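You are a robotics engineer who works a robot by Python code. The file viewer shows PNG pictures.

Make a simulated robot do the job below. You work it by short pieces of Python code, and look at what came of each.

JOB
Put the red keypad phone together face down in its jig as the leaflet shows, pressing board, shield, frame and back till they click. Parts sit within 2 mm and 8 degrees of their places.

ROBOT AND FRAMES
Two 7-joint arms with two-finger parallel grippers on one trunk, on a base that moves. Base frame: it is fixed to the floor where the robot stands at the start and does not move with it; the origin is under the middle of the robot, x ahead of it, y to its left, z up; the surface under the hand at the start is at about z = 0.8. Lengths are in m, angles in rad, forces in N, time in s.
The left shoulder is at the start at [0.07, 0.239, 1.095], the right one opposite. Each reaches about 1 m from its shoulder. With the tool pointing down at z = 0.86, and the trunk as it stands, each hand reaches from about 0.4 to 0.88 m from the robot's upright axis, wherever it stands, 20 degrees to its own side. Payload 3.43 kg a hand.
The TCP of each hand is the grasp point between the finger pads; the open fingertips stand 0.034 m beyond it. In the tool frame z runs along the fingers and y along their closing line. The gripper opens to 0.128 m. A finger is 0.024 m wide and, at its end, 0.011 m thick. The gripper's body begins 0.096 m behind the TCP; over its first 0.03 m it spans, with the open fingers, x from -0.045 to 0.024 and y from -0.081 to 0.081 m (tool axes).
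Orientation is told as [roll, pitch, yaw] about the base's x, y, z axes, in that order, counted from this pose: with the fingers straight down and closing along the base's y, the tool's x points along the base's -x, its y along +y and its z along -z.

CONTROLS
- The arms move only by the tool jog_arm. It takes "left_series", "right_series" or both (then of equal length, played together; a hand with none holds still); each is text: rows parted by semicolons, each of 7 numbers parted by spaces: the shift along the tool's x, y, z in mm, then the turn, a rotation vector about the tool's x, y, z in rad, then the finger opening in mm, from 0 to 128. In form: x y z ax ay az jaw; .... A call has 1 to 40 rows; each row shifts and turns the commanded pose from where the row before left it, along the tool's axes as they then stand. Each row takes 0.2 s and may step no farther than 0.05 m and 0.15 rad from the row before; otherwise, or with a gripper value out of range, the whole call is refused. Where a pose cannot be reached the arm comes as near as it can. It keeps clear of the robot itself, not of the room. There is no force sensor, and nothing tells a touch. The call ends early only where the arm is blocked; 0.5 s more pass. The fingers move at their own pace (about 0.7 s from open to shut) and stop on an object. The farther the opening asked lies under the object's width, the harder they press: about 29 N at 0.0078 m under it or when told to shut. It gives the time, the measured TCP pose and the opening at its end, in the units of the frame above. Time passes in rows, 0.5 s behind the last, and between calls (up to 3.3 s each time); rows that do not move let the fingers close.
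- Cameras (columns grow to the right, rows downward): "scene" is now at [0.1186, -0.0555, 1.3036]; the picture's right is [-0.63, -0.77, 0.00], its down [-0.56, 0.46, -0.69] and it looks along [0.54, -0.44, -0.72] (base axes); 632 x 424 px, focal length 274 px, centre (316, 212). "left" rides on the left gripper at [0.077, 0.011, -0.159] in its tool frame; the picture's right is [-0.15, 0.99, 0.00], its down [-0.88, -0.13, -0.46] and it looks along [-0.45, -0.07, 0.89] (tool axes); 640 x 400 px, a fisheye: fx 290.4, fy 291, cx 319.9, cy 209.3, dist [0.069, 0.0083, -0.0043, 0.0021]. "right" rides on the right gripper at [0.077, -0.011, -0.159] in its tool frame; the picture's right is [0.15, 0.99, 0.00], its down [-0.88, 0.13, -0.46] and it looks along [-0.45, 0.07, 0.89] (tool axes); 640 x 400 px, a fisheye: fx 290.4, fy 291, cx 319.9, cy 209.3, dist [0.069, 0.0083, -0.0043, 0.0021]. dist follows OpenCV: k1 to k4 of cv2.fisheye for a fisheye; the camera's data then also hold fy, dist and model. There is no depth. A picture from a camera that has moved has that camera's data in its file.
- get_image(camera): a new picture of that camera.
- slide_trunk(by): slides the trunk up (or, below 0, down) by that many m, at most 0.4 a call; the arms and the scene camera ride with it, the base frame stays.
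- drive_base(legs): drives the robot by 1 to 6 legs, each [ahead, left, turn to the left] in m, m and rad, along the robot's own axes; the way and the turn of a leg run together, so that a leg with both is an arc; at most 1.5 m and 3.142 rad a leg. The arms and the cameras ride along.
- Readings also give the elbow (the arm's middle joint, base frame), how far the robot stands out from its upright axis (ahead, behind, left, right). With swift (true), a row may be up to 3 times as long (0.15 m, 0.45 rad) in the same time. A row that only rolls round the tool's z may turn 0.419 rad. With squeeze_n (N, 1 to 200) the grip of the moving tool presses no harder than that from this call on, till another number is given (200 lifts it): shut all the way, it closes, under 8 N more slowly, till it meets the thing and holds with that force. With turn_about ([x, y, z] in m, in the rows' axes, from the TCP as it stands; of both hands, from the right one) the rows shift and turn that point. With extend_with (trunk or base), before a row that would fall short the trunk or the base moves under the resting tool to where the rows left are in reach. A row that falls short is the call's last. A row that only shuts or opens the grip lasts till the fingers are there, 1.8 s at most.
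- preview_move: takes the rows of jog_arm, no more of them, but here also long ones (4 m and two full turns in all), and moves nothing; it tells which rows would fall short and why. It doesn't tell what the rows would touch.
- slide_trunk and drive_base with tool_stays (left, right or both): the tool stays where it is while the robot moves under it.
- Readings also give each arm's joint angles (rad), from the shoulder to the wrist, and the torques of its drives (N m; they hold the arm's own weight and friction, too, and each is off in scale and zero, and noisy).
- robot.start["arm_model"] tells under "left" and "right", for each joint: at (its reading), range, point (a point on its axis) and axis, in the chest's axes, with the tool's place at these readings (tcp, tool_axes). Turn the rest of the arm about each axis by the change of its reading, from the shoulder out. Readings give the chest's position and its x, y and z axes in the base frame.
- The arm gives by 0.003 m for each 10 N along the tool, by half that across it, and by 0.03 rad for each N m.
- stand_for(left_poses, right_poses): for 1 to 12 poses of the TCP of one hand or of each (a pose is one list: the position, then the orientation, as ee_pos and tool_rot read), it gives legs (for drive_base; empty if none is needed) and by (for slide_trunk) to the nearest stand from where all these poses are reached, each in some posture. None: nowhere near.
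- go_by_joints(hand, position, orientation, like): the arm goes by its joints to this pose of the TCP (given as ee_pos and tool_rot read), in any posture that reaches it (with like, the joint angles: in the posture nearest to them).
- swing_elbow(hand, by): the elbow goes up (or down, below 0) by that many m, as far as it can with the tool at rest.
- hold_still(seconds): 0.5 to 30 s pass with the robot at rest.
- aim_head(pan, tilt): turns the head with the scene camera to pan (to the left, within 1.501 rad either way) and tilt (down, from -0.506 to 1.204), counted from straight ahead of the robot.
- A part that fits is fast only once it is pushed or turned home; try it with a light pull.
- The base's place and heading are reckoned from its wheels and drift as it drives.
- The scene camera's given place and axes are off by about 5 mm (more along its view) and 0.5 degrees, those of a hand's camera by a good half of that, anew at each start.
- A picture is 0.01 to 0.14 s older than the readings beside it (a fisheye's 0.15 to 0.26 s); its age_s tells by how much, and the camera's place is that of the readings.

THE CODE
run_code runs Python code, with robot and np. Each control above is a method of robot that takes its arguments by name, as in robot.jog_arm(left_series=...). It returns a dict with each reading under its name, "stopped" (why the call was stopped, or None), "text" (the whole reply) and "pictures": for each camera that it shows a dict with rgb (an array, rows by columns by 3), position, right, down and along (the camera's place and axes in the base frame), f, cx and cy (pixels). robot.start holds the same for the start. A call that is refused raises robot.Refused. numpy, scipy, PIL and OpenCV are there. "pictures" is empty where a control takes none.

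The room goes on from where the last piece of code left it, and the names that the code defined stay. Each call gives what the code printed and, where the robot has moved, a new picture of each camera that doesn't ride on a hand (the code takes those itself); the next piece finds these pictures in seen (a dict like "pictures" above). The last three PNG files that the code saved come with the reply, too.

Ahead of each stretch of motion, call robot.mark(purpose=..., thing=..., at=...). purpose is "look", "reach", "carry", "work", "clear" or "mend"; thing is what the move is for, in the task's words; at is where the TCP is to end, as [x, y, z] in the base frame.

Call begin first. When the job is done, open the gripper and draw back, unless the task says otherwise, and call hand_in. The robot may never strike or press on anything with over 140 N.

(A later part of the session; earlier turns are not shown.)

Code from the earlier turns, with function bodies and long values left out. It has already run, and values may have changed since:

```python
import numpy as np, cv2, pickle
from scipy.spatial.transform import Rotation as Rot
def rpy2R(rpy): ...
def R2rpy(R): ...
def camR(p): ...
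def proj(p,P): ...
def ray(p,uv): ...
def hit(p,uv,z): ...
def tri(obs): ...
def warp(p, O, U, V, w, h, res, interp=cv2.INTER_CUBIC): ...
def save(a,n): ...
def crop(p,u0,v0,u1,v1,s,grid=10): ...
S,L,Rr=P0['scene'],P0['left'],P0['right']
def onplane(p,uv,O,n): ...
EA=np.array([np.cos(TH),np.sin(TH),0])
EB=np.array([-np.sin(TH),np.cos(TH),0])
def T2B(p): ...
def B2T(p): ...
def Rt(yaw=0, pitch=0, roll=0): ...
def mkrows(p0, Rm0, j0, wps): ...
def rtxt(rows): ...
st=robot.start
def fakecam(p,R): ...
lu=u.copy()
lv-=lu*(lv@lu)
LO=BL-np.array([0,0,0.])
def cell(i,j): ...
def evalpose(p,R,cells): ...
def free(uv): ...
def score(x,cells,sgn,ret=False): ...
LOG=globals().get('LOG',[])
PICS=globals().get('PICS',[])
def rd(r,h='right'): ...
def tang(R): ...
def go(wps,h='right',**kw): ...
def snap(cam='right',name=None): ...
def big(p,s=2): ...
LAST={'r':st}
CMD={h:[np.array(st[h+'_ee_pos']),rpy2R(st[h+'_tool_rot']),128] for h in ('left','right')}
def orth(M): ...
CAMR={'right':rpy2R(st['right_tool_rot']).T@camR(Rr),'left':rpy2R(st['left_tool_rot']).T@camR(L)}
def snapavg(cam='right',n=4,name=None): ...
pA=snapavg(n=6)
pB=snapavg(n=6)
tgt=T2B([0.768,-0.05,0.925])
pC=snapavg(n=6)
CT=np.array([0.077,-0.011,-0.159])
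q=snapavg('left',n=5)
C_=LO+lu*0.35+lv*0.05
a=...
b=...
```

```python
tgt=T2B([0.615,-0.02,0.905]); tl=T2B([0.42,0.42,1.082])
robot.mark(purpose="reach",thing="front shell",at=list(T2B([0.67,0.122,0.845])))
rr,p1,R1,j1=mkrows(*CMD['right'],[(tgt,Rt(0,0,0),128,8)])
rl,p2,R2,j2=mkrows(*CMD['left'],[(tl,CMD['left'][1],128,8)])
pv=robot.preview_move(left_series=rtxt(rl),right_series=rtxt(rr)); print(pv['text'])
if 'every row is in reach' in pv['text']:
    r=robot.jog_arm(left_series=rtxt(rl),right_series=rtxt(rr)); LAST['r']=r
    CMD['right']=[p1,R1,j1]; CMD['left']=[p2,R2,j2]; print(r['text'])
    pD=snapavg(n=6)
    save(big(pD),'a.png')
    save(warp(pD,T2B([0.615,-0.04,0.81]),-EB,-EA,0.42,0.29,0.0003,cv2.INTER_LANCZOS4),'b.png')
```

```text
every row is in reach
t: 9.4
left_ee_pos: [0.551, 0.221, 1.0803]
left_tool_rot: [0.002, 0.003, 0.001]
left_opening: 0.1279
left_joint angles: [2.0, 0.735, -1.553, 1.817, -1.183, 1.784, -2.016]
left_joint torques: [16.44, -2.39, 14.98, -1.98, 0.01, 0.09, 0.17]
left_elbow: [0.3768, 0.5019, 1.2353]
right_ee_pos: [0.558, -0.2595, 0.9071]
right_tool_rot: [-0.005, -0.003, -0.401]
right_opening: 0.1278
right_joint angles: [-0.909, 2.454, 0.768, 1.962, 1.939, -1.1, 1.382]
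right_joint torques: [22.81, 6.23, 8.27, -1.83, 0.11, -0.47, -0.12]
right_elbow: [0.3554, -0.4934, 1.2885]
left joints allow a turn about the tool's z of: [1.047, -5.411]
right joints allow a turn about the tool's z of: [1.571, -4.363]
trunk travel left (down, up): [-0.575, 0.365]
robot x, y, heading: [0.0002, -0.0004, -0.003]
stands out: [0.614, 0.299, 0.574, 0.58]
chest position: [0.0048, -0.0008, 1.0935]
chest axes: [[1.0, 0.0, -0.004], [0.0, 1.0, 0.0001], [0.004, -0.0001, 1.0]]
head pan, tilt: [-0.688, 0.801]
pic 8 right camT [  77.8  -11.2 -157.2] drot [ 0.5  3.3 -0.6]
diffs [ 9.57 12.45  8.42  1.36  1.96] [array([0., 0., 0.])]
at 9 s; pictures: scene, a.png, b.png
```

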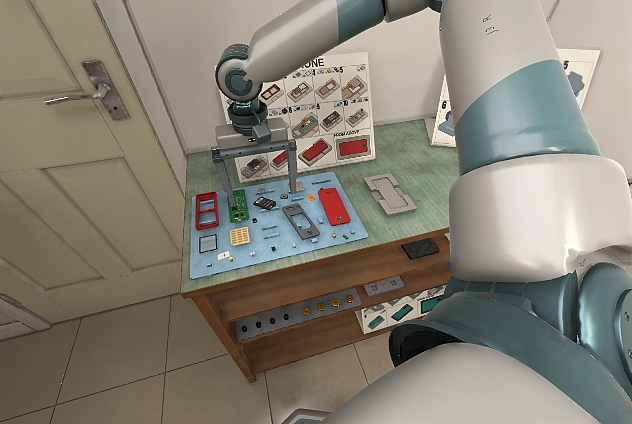

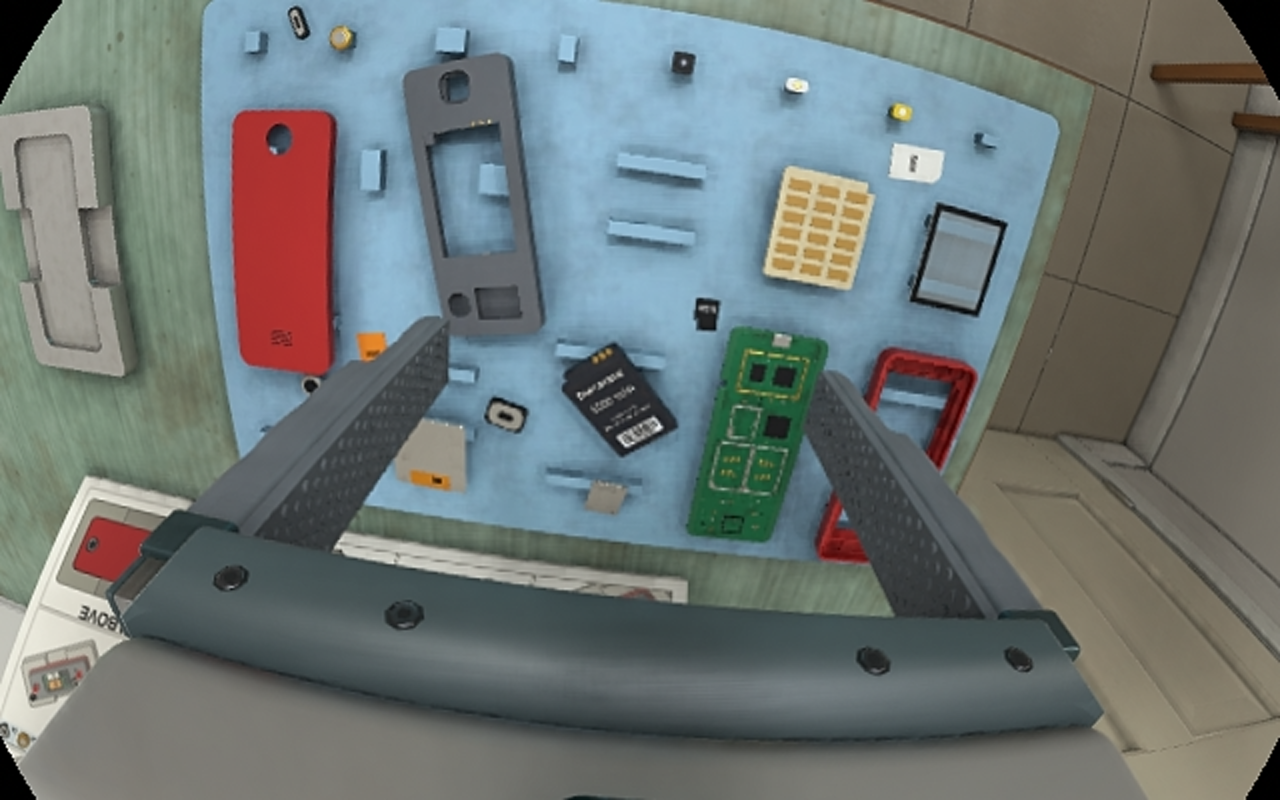

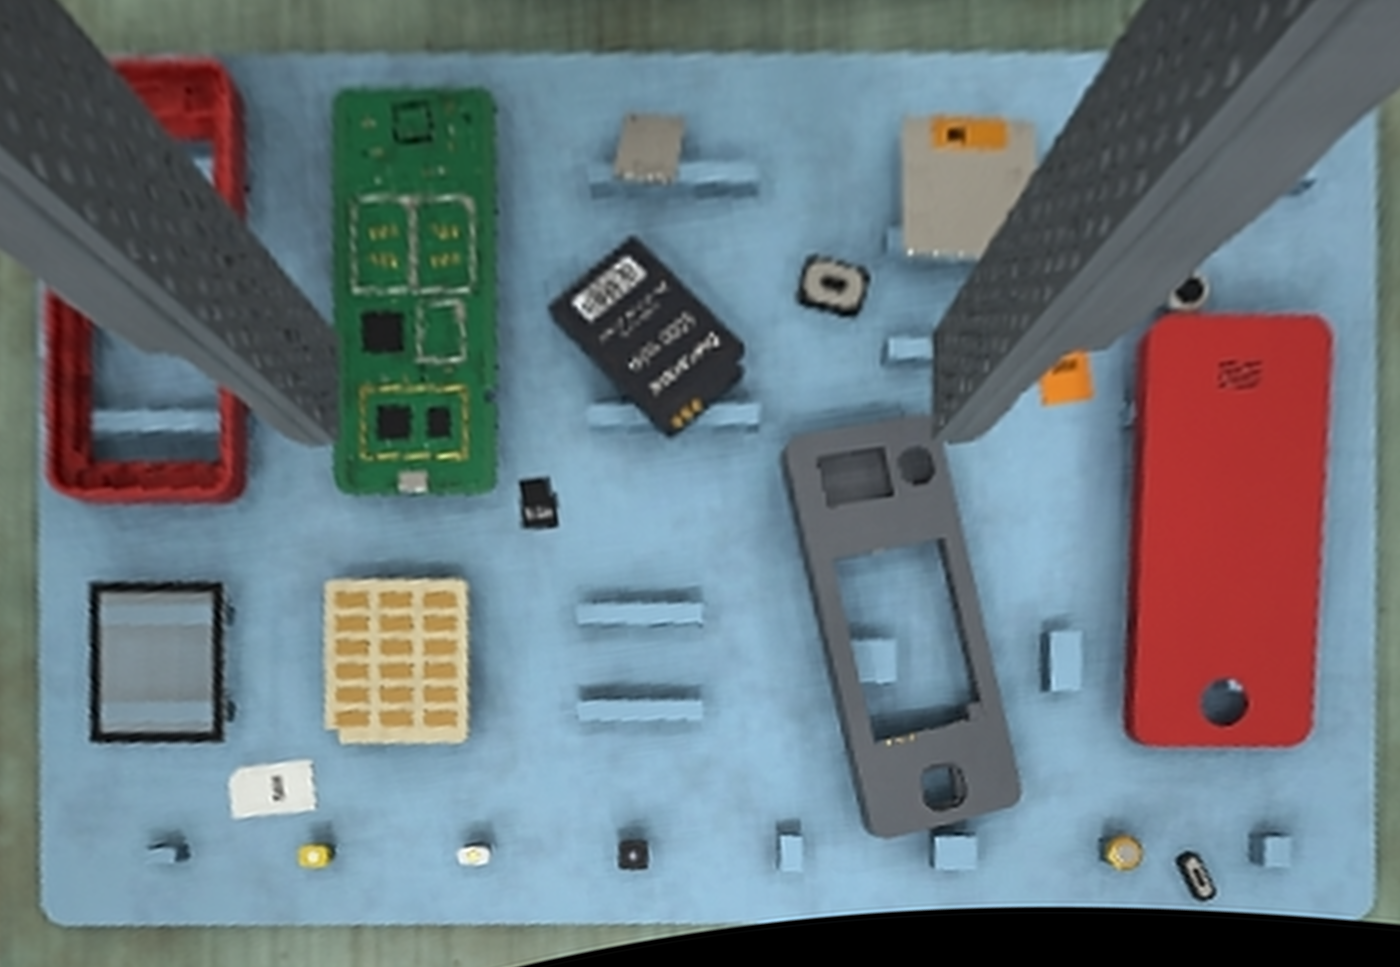

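```python
r=go([(T2B([0.671,0.122,0.885]),Rt(0,0,0),70,5)])
pE=snapavg(n=6)
save(big(pE),'a.png')
save(warp(pE,T2B([0.64,0.06,0.815]),-EB,-EA,0.24,0.22,0.0002,cv2.INTER_LANCZOS4),'b.png')
save(crop(pE,220,60,420,310,5),'c.png')
```

```text
t=10.9 rows=5 stopped=None T=[648.   62.1 896.6] err=[-23.  -59.9  11.6] ypr=[ 0.08  0.06 -0.11] open=70.2
pic 9 right camT [  77.   -12.2 -157.6] drot [0.1 1.8 1.2]
diffs [3.89 4.3  3.11 5.19 1.66] [array([0., 0., 0.])]
at 11 s; pictures: scene, a.png, b.png, c.png
```

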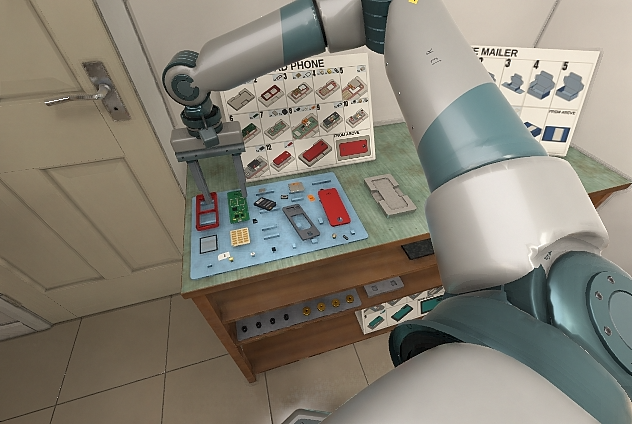

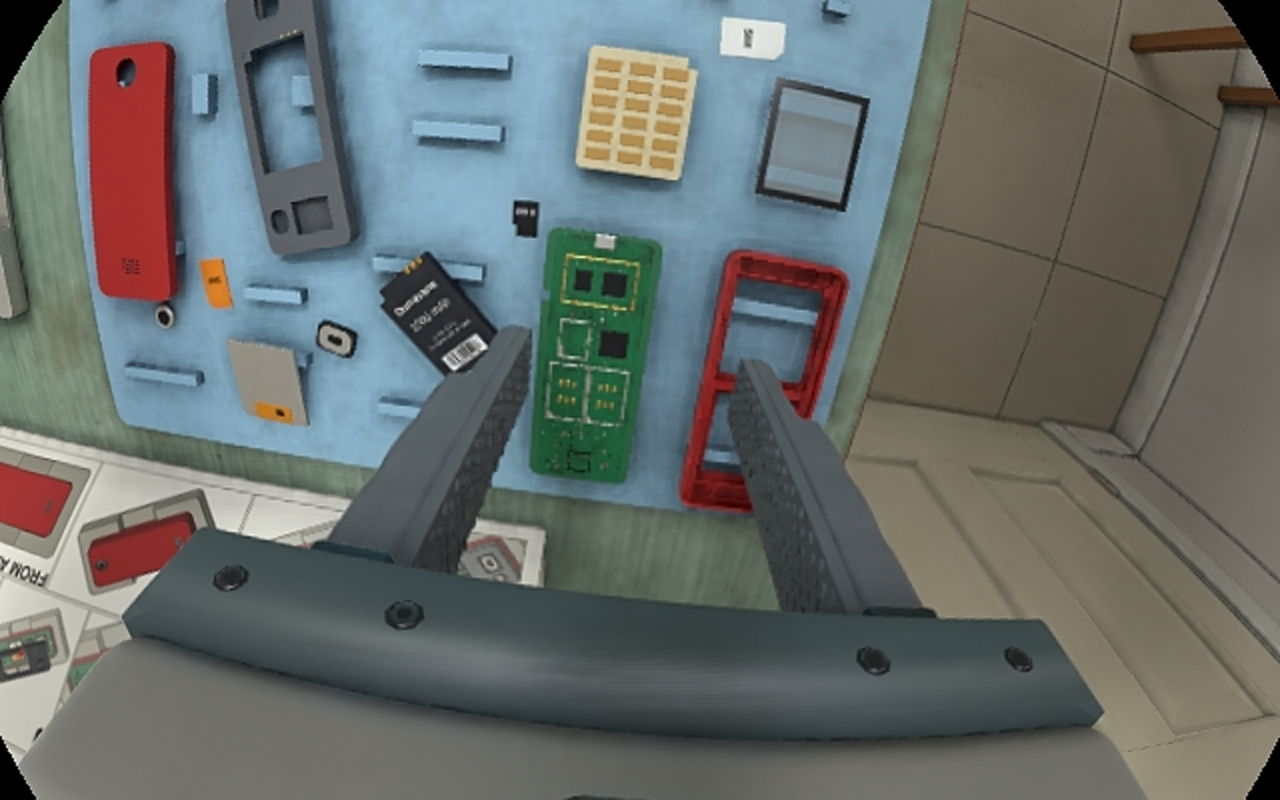

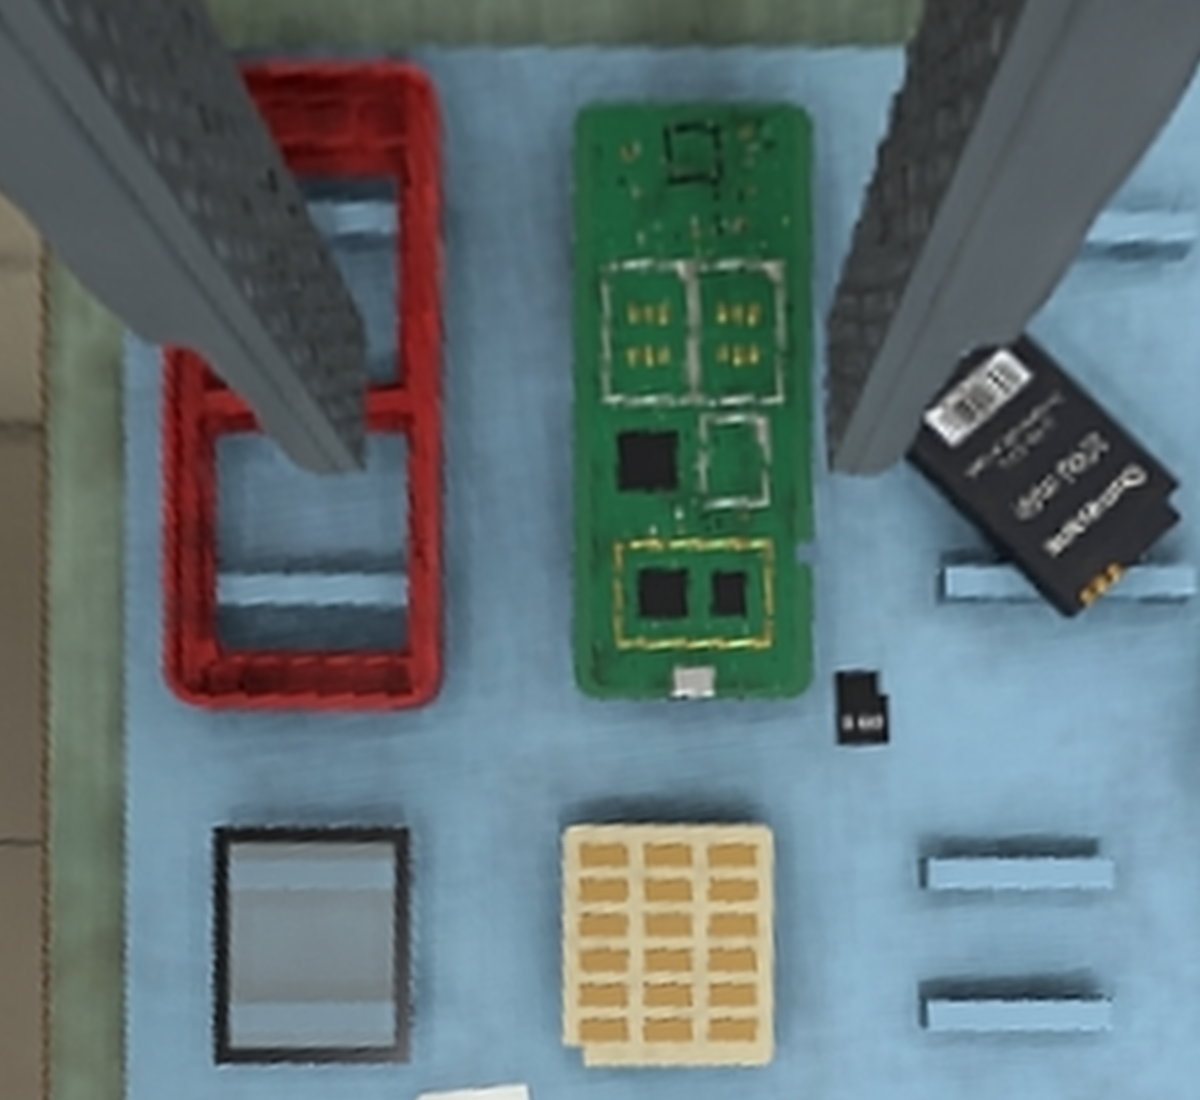

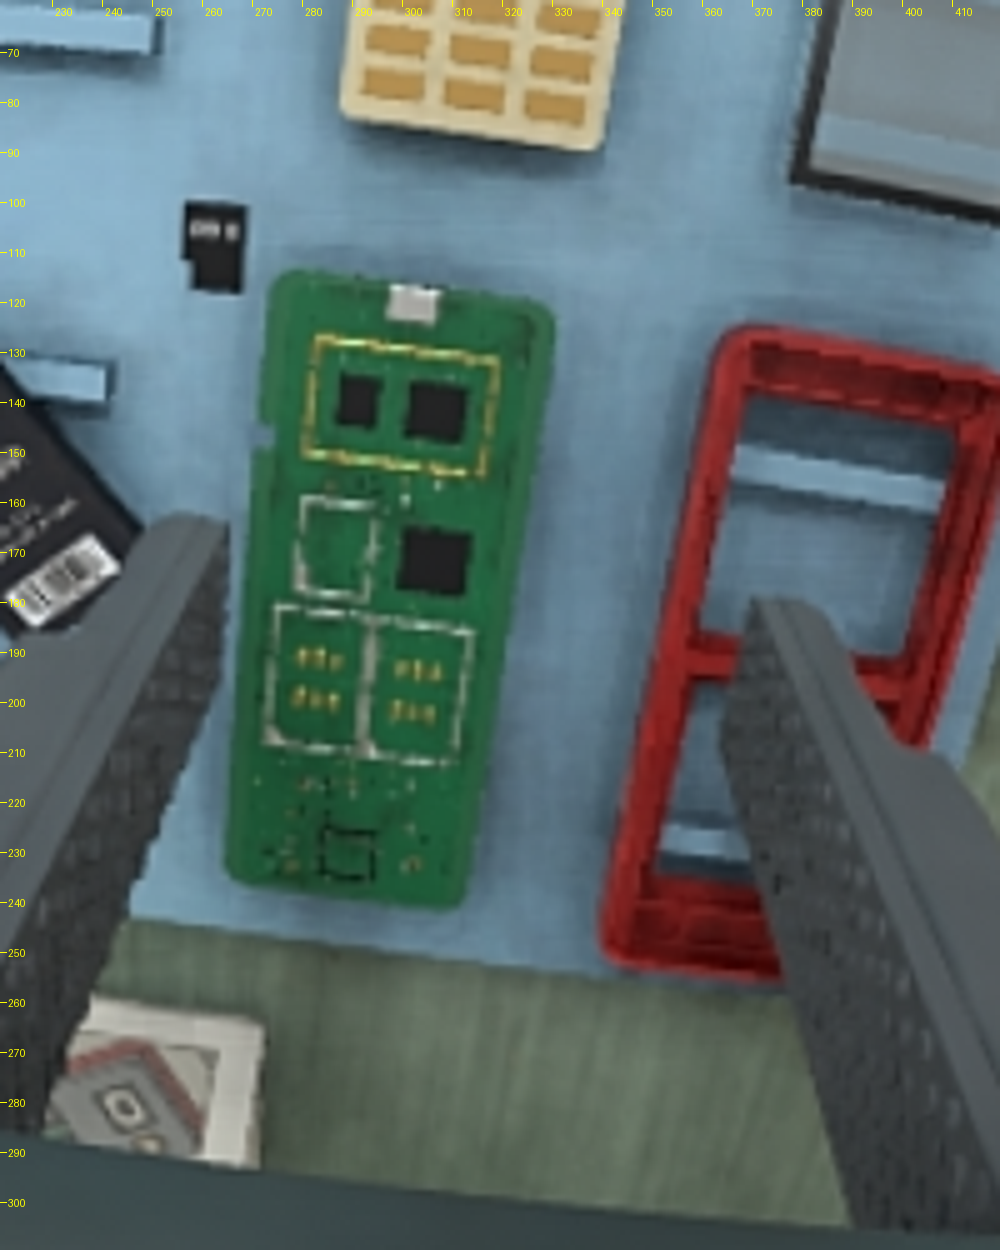

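```python
print(r['text'])
def pose(a,b,z,yaw=0,pitch=0,roll=0): return list(T2B([a,b,z]))+list(R2rpy(Rt(yaw,pitch,roll)))
ps=[pose(.671,.122,.845),pose(.671,.122,.9),pose(.617,-.352,.85),pose(.617,-.352,.9),pose(.52,.1,.84,90),pose(.72,-.03,.84,90),pose(.5,-.19,.84,-90),pose(.617,-.352,.85,180),pose(.617,-.352,.85,90)]
q=robot.stand_for(right_poses=ps); print(q)
```

```text
t: 10.9
left_ee_pos: [0.5515, 0.2224, 1.0805]
left_tool_rot: [0.0, 0.003, 0.001]
left_opening: 0.1279
left_joint angles: [1.998, 0.737, -1.555, 1.82, -1.187, 1.78, -2.016]
left_joint torques: [15.85, -2.9, 15.49, -2.29, -0.04, 0.03, 0.13]
left_elbow: [0.3786, 0.5027, 1.2353]
right_ee_pos: [0.6208, -0.196, 0.8966]
right_tool_rot: [-0.002, 0.001, -0.4]
right_opening: 0.0702
right_joint angles: [-1.148, 2.562, 1.037, 1.735, 1.883, -1.241, 1.41]
right_joint torques: [27.24, 2.98, 9.21, -0.36, -0.02, -0.28, -0.1]
right_elbow: [0.4184, -0.4491, 1.2292]
right hand out of reach, approached as far as the arm can: row 3 (row 3: joint 1, 2 at its end (1 is at the shoulder); short by 0.004 m and 0.0 rad)
right joints allow a turn about the tool's z of: [1.571, -4.363]
trunk travel left (down, up): [-0.575, 0.365]
robot x, y, heading: [0.0002, -0.0004, -0.003]
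stands out: [0.675, 0.299, 0.575, 0.535]
chest position: [0.0046, 0.0007, 1.0958]
chest axes: [[1.0, 0.0, -0.0044], [0.0, 1.0, -0.0002], [0.0044, 0.0002, 1.0]]
head pan, tilt: [-0.688, 0.801]
{'stopped': None, 'text': 'legs: []\nby: 0.0', 'legs': [], 'by': 0.0, 'pictures': {}}
at 11 s; pictures: scene
```

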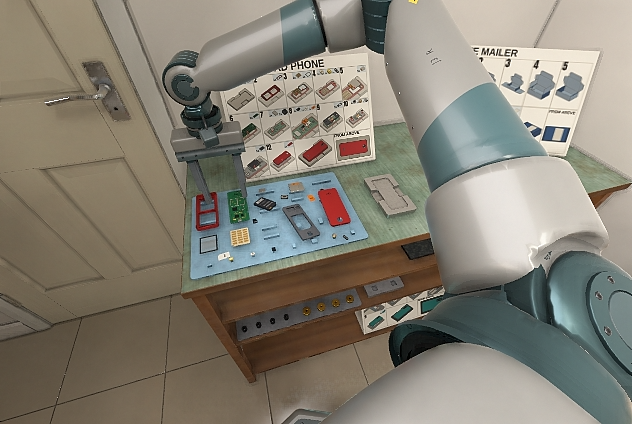

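```python
from scipy.optimize import minimize, least_squares
AM=robot.start['arm_model']['right']
q0=np.array(AM['at']); RG=np.array(AM['range']); PT=np.array(AM['point']); AX=np.array(AM['axis']); AX/=np.linalg.norm(AX,axis=1)[:,None]
def fk(q):
    R=np.eye(3); t=np.zeros(3); P=[]
    for i in range(7):
        Ri=Rot.from_rotvec(AX[i]*(q[i]-q0[i])).as_matrix()
        P.append(R@PT[i]+t)
        t=t+R@(PT[i]-Ri@PT[i]); R=R@Ri
    return R@np.array(AM['tcp'])+t, R@np.array(AM['tool_axes']).T, P
def ikm(p,R,qi):
    def res(q):
        pp,RR,_=fk(q); m=np.minimum(q-RG[:,0],RG[:,1]-q)[:6]
        return np.r_[(pp-p)*300,Rot.from_matrix(RR.T@R).as_rotvec()*50,np.maximum(0,0.5-m),0.02*(q-qi)[:6],max(0,1.9-q[1])]
    s=least_squares(res,qi); q=s.x
    return q,np.minimum(q-RG[:,0],RG[:,1]-q)[:6].min()
qn=np.array(r['right_joint angles'])
tg={'shell':(.671,.122,.845),'sim':(.523,.088,.836),'board':(.67,.045,.845),'shield':(.715,-.025,.84),'ear':(.497,-.19,.84),'ring':(.675,-.19,.84),'jig':(.617,-.352,.85),'jigN':(.56,-.352,.85),'jigF':(.675,-.352,.85)}
for (dA,dB,dy) in [(0,0,0),(0,0,20),(0,0,30),(0,.15,0),(0,.25,0),(0.03,.12,10),(0.05,0.2,0),(0.05,.15,15)]:
    Rb=Rot.from_euler('z',dy,degrees=True).as_matrix(); tb=T2B([dA,dB,0])+Rb@np.array([0.004,0,1.095])
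    out=[]
    for k,v in tg.items():
        q,m=ikm(Rb.T@(T2B(v)-tb),Rb.T@Rt(0,0,0),np.array([-0.5,2.2,0.5,1.9,1.9,-1.2,1.0]))
        out.append(f"{k}:{m:.2f}/j7={q[6]:.1f}")
    print(dA,dB,dy,*out)
```

```text
0 0 0 shell:-0.20/j7=1.3 sim:-0.13/j7=1.8 board:-0.05/j7=1.3 shield:0.04/j7=1.1 ear:0.09/j7=1.5 ring:0.30/j7=1.0 jig:0.56/j7=0.8 jigN:0.38/j7=0.8 jigF:0.61/j7=0.7
0 0 20 shell:0.21/j7=1.5 sim:0.20/j7=2.0 board:0.35/j7=1.4 shield:0.47/j7=1.2 ear:-0.08/j7=0.5 ring:0.49/j7=1.0 jig:0.45/j7=0.7 jigN:0.32/j7=0.7 jigF:0.50/j7=0.5
0 0 30 shell:0.44/j7=1.5 sim:0.09/j7=2.0 board:0.46/j7=1.5 shield:0.56/j7=1.2 ear:-0.08/j7=1.3 ring:0.45/j7=0.9 jig:0.20/j7=0.5 jigN:0.12/j7=0.1 jigF:0.32/j7=0.5
0 0.15 0 shell:0.08/j7=1.2 sim:0.18/j7=1.7 board:0.20/j7=1.1 shield:0.22/j7=0.9 ear:0.18/j7=1.0 ring:0.55/j7=0.7 jig:0.50/j7=0.2 jigN:0.50/j7=0.3 jigF:0.66/j7=0.2
0 0.25 0 shell:0.23/j7=1.1 sim:0.17/j7=1.5 board:0.34/j7=1.0 shield:0.36/j7=0.7 ear:0.34/j7=0.6 ring:0.67/j7=0.4 jig:0.53/j7=-0.1 jigN:0.50/j7=-0.0 jigF:0.67/j7=-0.1
0.03 0.12 10 shell:0.24/j7=1.4 sim:0.06/j7=1.9 board:0.38/j7=1.3 shield:0.49/j7=1.1 ear:0.02/j7=1.1 ring:0.50/j7=0.7 jig:0.49/j7=0.4 jigN:0.40/j7=0.5 jigF:0.50/j7=0.2
0.05 0.2 0 shell:0.20/j7=1.3 sim:0.05/j7=1.8 board:0.32/j7=1.2 shield:0.38/j7=0.9 ear:0.12/j7=0.8 ring:0.60/j7=0.6 jig:0.50/j7=0.1 jigN:0.50/j7=0.2 jigF:0.52/j7=0.0
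0.05 0.15 15 shell:0.38/j7=1.5 sim:-0.08/j7=2.0 board:0.34/j7=1.4 shield:0.48/j7=1.1 ear:0.01/j7=0.9 ring:0.49/j7=0.7 jig:0.34/j7=0.3 jigN:0.21/j7=0.3 jigF:0.47/j7=0.3
at 11 s; pictures: none, as the robot has not moved
```

```python
for (dA,dB,dy) in [(0,0.3,0),(-0.04,.2,10),(-0.04,.15,15),(-0.06,.1,20),(-0.04,0.28,0),(-0.04,0.25,5),(-0.08,0.15,15),(-0.08,0,25)]:
    Rb=Rot.from_euler('z',dy,degrees=True).as_matrix(); tb=T2B([dA,dB,0])+Rb@np.array([0.004,0,1.095])
    out=[]
    for k,v in tg.items():
        q,m=ikm(Rb.T@(T2B(v)-tb),Rb.T@Rt(0,0,0),np.array([-0.5,2.2,0.5,1.9,1.9,-1.2,1.0]))
        out.append(f"{k}:{m:.2f}/j7={q[6]:.1f}")
    print(dA,dB,dy,*out)
ql=snapavg('left',n=2)
save(big(ql),'a.png')
w=warp(ql,T2B([0.2,0.6,0.0]),-EB,-EA,2.4,2.0,0.002)
save(w,'b.png')
print(tri([(PICS[7],(514,71)),(pD,(577,36))]), tri([(PICS[7],(630,87)),(pD,(634,37))]))
```

```text
0 0.3 0 shell:0.30/j7=1.0 sim:0.17/j7=1.4 board:0.44/j7=0.9 shield:0.44/j7=0.6 ear:0.44/j7=0.5 ring:0.67/j7=0.3 jig:0.54/j7=-0.3 jigN:0.50/j7=-0.3 jigF:0.60/j7=-0.3
-0.04 0.2 10 shell:0.31/j7=1.1 sim:0.21/j7=1.5 board:0.47/j7=1.0 shield:0.50/j7=0.8 ear:0.33/j7=0.7 ring:0.55/j7=0.4 jig:0.50/j7=-0.1 jigN:0.49/j7=0.1 jigF:0.50/j7=-0.2
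-0.04 0.15 15 shell:0.34/j7=1.2 sim:0.18/j7=1.6 board:0.50/j7=1.1 shield:0.58/j7=0.9 ear:0.24/j7=0.8 ring:0.50/j7=0.4 jig:0.49/j7=0.2 jigN:0.41/j7=0.3 jigF:0.50/j7=-0.1
-0.06 0.1 20 shell:0.34/j7=1.2 sim:0.23/j7=1.7 board:0.50/j7=1.1 shield:0.63/j7=0.9 ear:0.21/j7=0.9 ring:0.50/j7=0.5 jig:0.48/j7=0.3 jigN:0.36/j7=0.4 jigF:0.50/j7=0.0
-0.04 0.28 0 shell:0.22/j7=0.9 sim:0.29/j7=1.3 board:0.32/j7=0.8 shield:0.30/j7=0.5 ear:0.50/j7=0.5 ring:0.63/j7=0.3 jig:0.66/j7=-0.2 jigN:0.52/j7=-0.2 jigF:0.54/j7=-0.3
-0.04 0.25 5 shell:0.28/j7=1.0 sim:0.24/j7=1.4 board:0.41/j7=0.9 shield:0.42/j7=0.6 ear:0.43/j7=0.6 ring:0.67/j7=0.3 jig:0.50/j7=-0.2 jigN:0.50/j7=-0.1 jigF:0.60/j7=-0.2
-0.08 0.15 15 shell:0.29/j7=1.1 sim:0.30/j7=1.5 board:0.45/j7=1.0 shield:0.49/j7=0.7 ear:0.35/j7=0.8 ring:0.56/j7=0.4 jig:0.50/j7=-0.0 jigN:0.49/j7=0.2 jigF:0.50/j7=-0.1
-0.08 0 25 shell:0.24/j7=1.2 sim:0.36/j7=1.7 board:0.41/j7=1.2 shield:0.50/j7=1.0 ear:0.16/j7=1.2 ring:0.50/j7=0.7 jig:0.48/j7=0.5 jigN:0.37/j7=0.6 jigF:0.50/j7=0.3
pic 10 left camT [  78.6   11.3 -158.2] drot [0.3 3.  0.4]
diffs [5.53] [array([0., 0., 0.])]
(array([0.50096718, 0.82506251, 0.01285262]), [array([0. , 0.1]), array([-0. , -0.1])]) (array([0.46823191, 0.02923948, 1.02983653]), [array([-204. ,   11.7]), array([234.9, -13.9])])
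at 11 s; pictures: a.png, b.png
```

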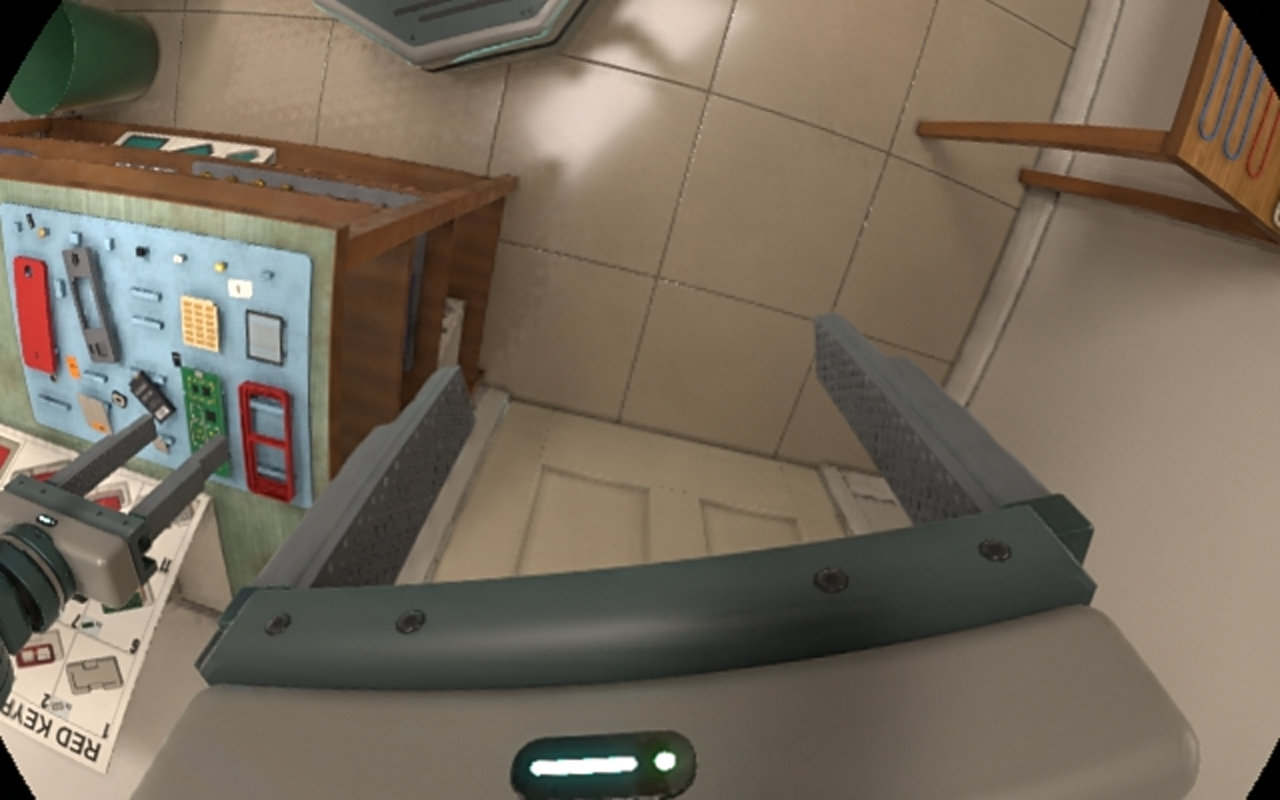

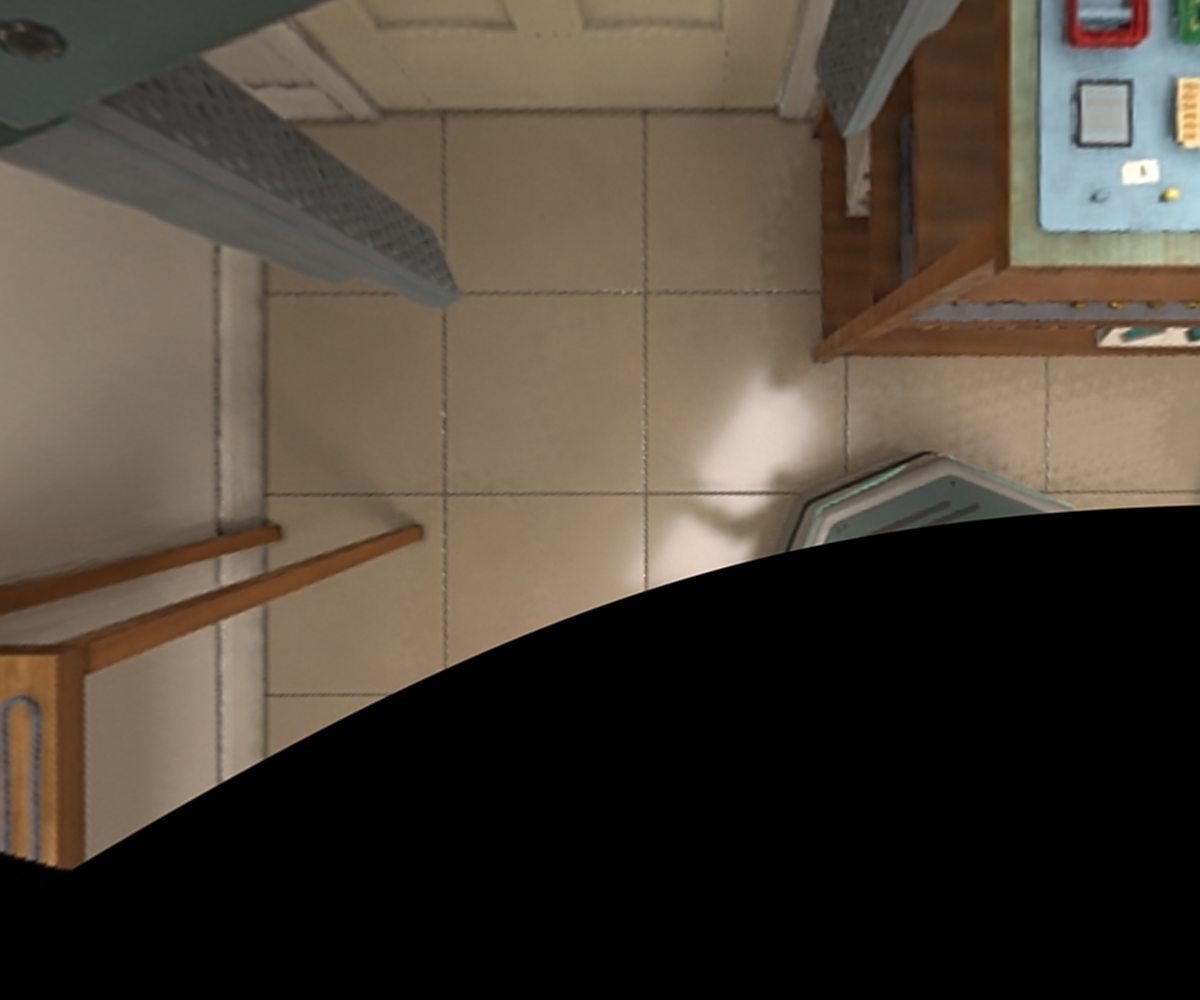

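```python
robot.mark(purpose="reach",thing="front shell",at=list(T2B([0.67,0.122,0.845])))
r=robot.drive_base(legs=[[0.083,0.248,0.087]],tool_stays="right"); LAST['r']=r
print(r['text'])
for h in ('left','right'):
    pm,Rm,o=rd(r,h); CMD[h]=[pm,Rm,CMD[h][2]]
print(B2T(CMD['right'][0]),tang(CMD['right'][1]))
rows,*_=mkrows(*CMD['right'],[(T2B([0.671,0.122,0.88]),Rt(0,0,0),66,3)])
print(robot.preview_move(right_series=rtxt(rows))['text'])
pF=snapavg(n=4); save(big(pF),'a.png')
```

```text
t: 16.8
left_ee_pos: [0.6035, 0.521, 1.0818]
left_tool_rot: [0.002, 0.001, 0.089]
left_opening: 0.1279
left_joint angles: [2.002, 0.735, -1.553, 1.812, -1.182, 1.785, -2.018]
left_joint torques: [15.72, -2.74, 15.4, -2.63, 0.02, 0.06, 0.19]
left_elbow: [0.4056, 0.7879, 1.2329]
right_ee_pos: [0.6232, -0.1938, 0.8952]
right_tool_rot: [0.004, -0.004, -0.396]
right_opening: 0.0702
right_joint angles: [-0.908, 1.868, 0.869, 1.902, 1.719, -1.449, 1.038]
right_joint torques: [16.92, 12.94, 9.33, 0.58, 0.13, -0.43, -0.13]
right_elbow: [0.3325, -0.3662, 1.1674]
trunk travel left (down, up): [-0.572, 0.368]
robot x, y, heading: [0.0705, 0.252, 0.085]
stands out: [0.603, 0.299, 0.572, 0.723]
chest position: [0.0788, 0.253, 1.0912]
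chest axes: [[0.9961, 0.0879, -0.0035], [-0.0879, 0.9961, 0.001], [0.0036, -0.0007, 1.0]]
head pan, tilt: [-0.688, 0.801]
[0.64938232 0.0651098  0.8952    ] [ 0.31087131 -0.22918312  0.22918312]
every row is in reach
pic 11 right camT [  77.3  -11.7 -159. ] drot [1.5 2.8 1.7]
diffs [7.09 3.81 1.01] [array([0., 0., 0.])]
at 17 s; pictures: scene, a.png
```

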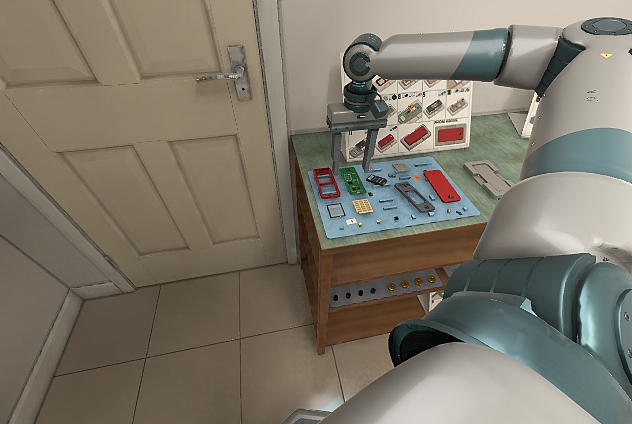

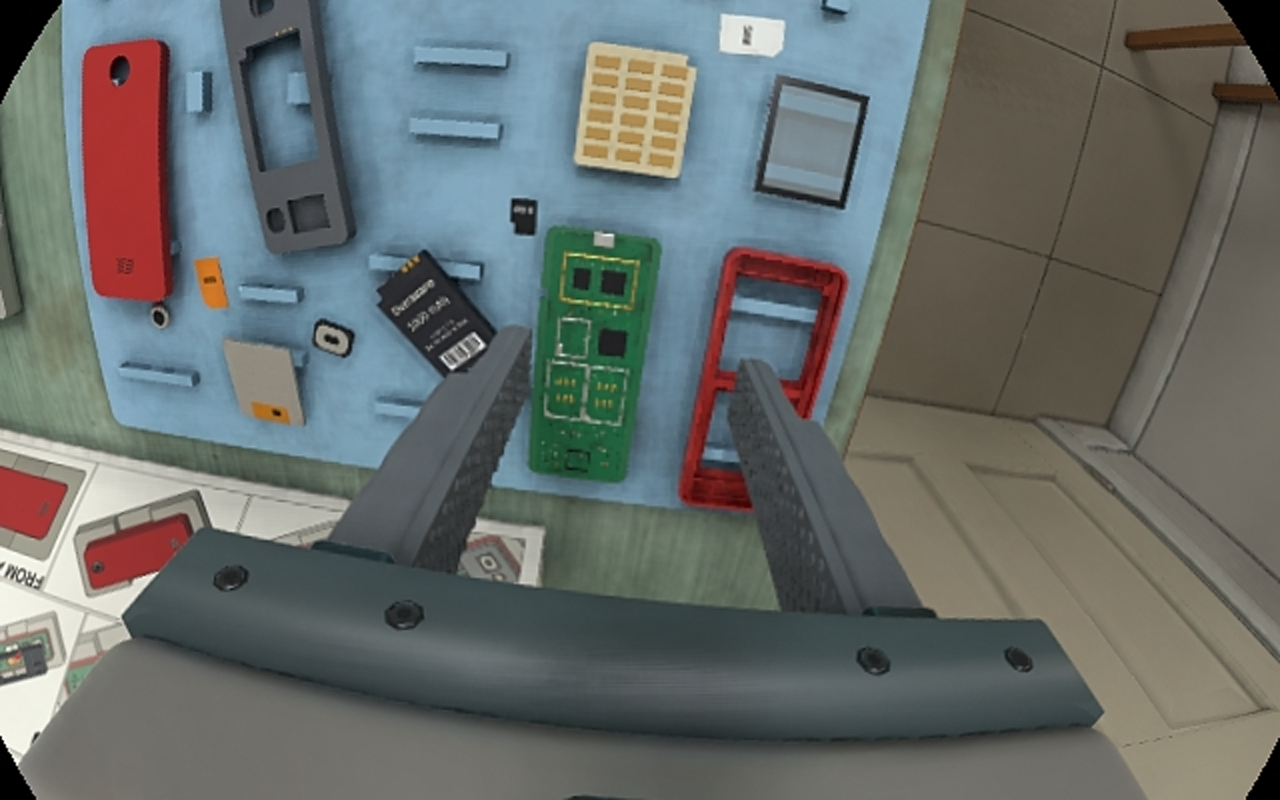

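```python
r=go([(T2B([0.671,0.122,0.878]),Rt(0,0,0),66,3)])
print(r['right_joint angles'])
pG=snapavg(n=8)
save(big(pG),'a.png')
save(warp(pG,T2B([0.672,0.122,0.818]),-EB,-EA,0.1,0.15,0.00012,cv2.INTER_LANCZOS4),'b.png')
save(crop(pG,220,90,420,300,6),'c.png')
```

```text
t=18.2 rows=3 stopped=None T=[669.9 121.9 876.7] err=[-1.1 -0.1 -1.3] ypr=[-0.2   0.17 -0.06] open=66.2
[-0.911, 2.072, 0.724, 1.822, 1.81, -1.264, 1.077]
pic 12 right camT [  76.4  -11.4 -158.1] drot [ 4.1  3.2 -0.6]
diffs [ 4.34 10.52  2.17  5.81  9.54  3.61 13.19] [array([0., 0., 0.])]
at 18 s; pictures: scene, a.png, b.png, c.png
```

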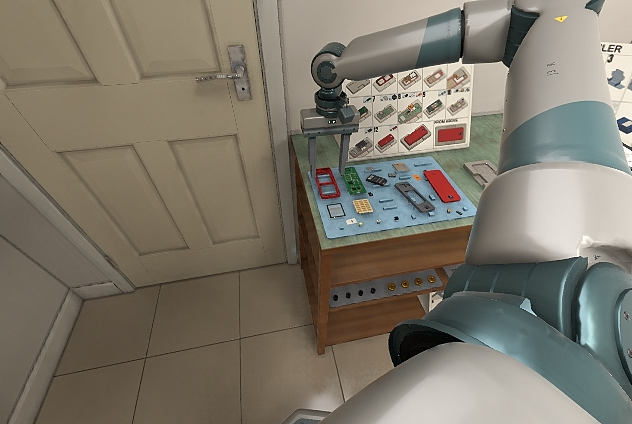

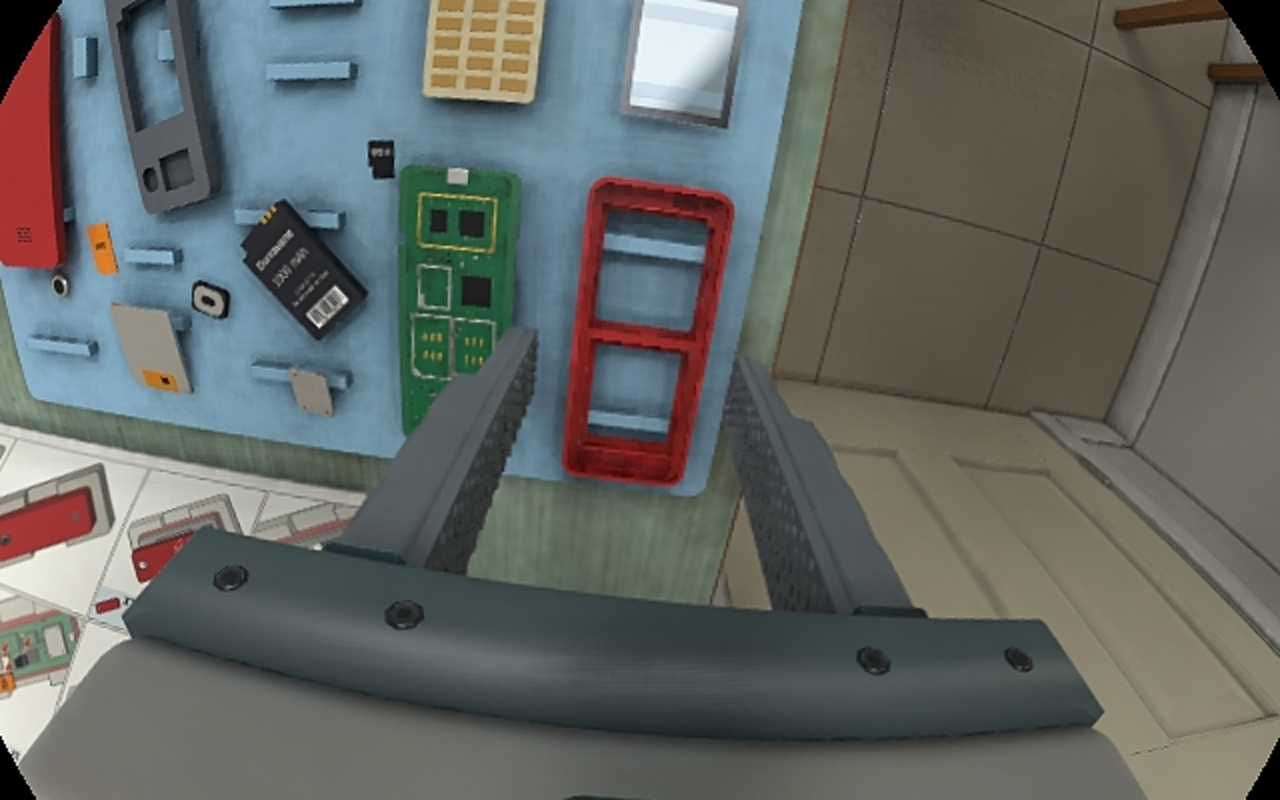

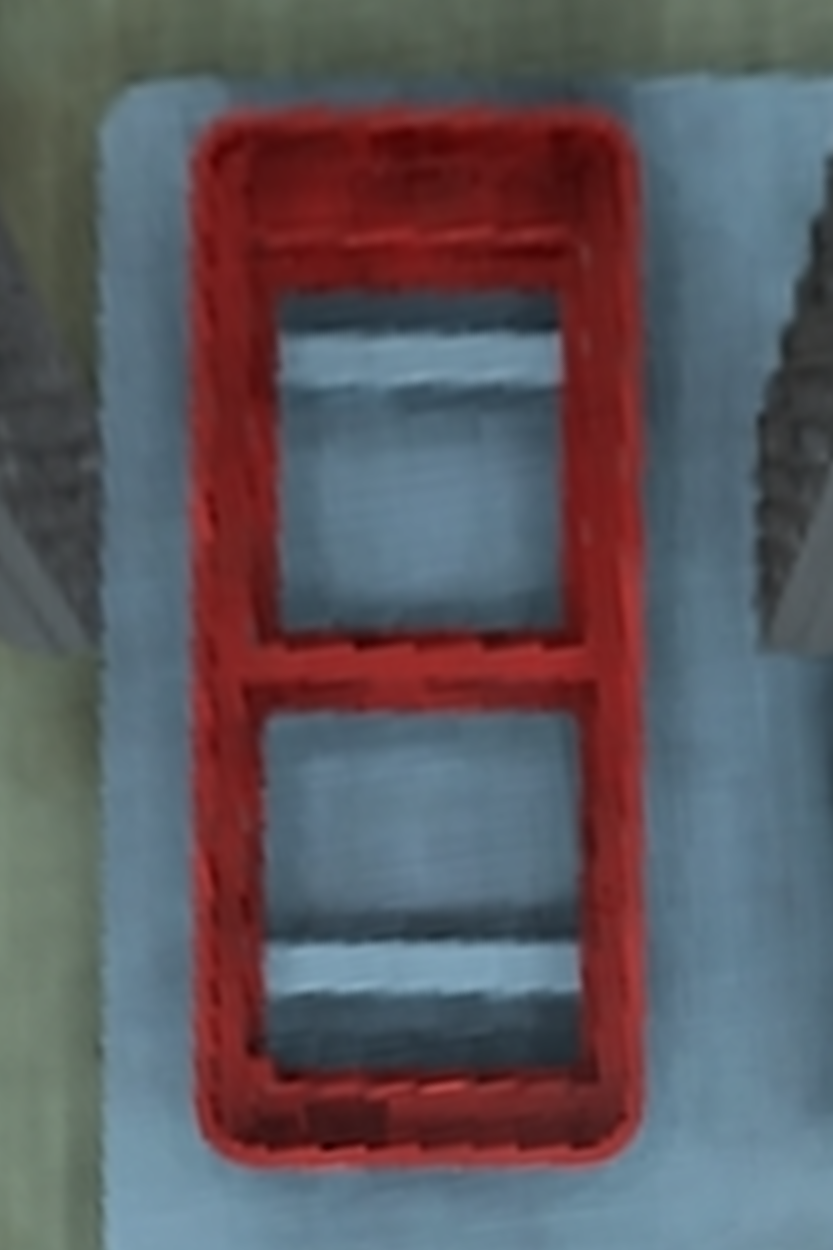

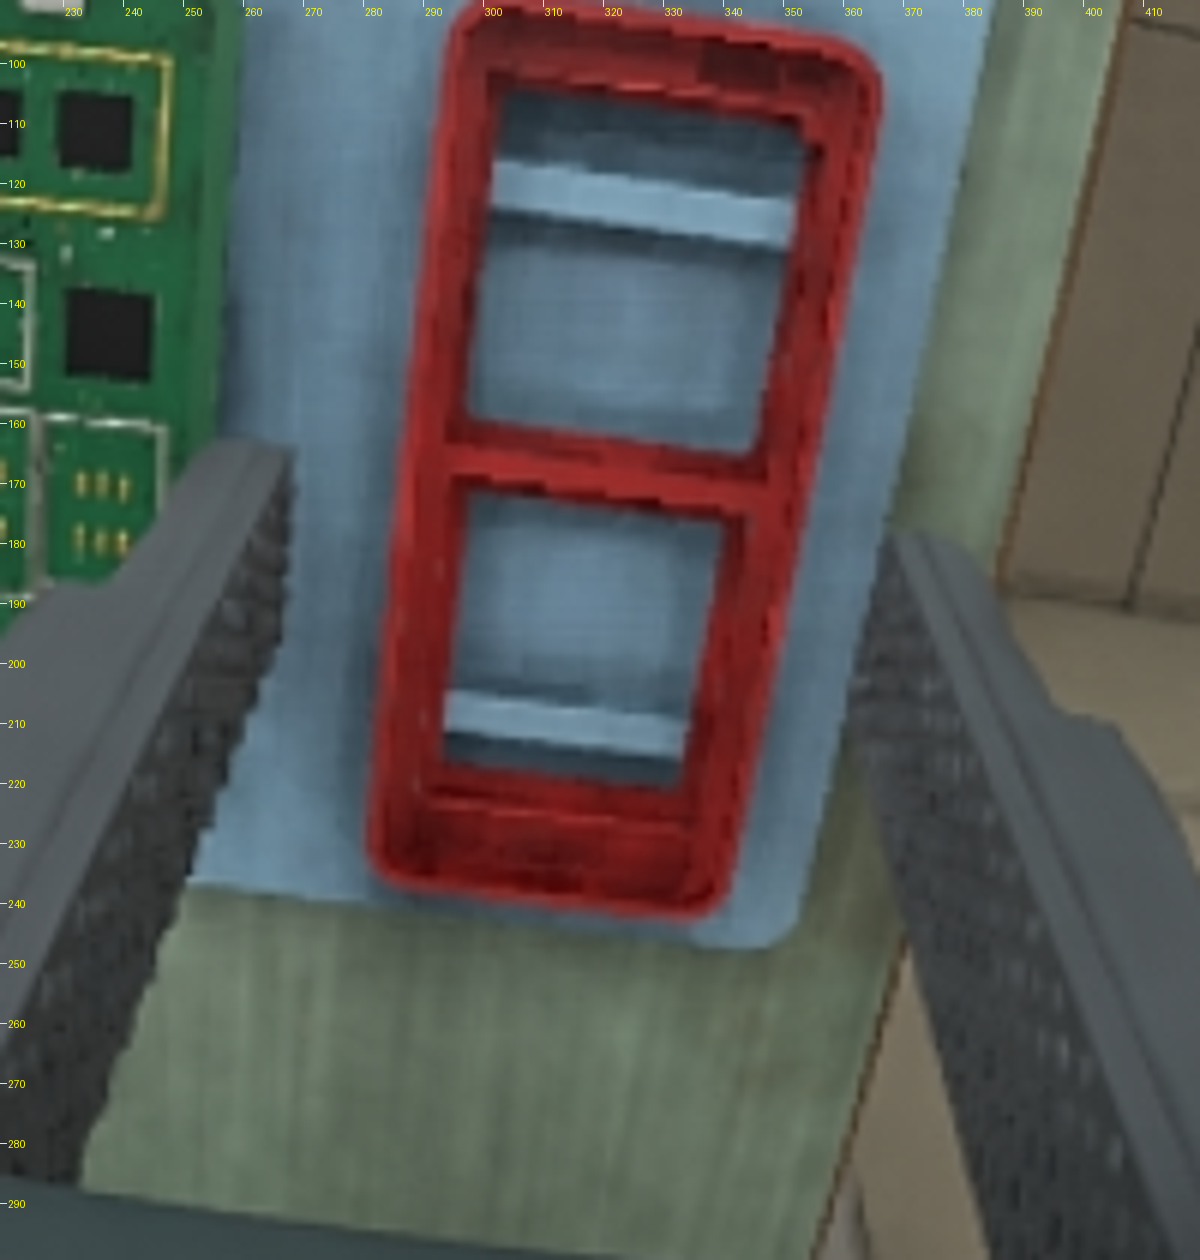

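```python
def toolcam(ct=CT,Rc=None):
    Rc=CR0 if Rc is None else Rc
    return dict(Rr,position=np.array(ct),right=Rc[:,0],down=Rc[:,1],along=Rc[:,2])
# mean camera mount as given
Ms=[];Ts=[]
for p in PICS:
    if p['cam']=='right':
        pm,Rm,o=rd(p['rd']); Ms.append(Rm.T@camR(p)); Ts.append(Rm.T@(p['position']-pm))
CR0=orth(np.mean(Ms,0)); print(CR0.round(4),np.mean(Ts,0))
tc=toolcam()
for o in (0.1278,0.0702,0.0662):
    print(o,[proj(tc,np.array([x,s*o/2,0.034])).round(1) for s in(-1,1) for x in (0.012,-0.012)])
a=np.hstack([crop(pC,185,145,245,225,11),crop(pC,385,165,445,245,11)])
save(a,'a.png')
a=np.hstack([crop(pD,185,145,245,225,11),crop(pA,385,165,445,245,11)])
save(a,'b.png')
a=np.hstack([crop(pG,225,145,285,225,11),crop(pG,345,165,405,245,11)])
save(a,'c.png')
```

```text
[[ 1.458e-01 -8.805e-01 -4.511e-01]
 [ 9.893e-01  1.293e-01  6.730e-02]
 [-9.000e-04 -4.561e-01  8.899e-01]] [ 0.07664891 -0.01167467 -0.15807993]
0.1278 [array([231.8, 155.7]), array([231. , 186.9]), array([408.2, 180.3]), array([399.9, 209.3])]
0.0702 [array([271.9, 160.6]), array([269.3, 191.8]), array([370.4, 174.3]), array([363.5, 204.3])]
0.0662 [array([274.7, 160.9]), array([272. , 192.1]), array([367.7, 173.9]), array([360.9, 204. ])]
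at 18 s; pictures: a.png, b.png, c.png
```

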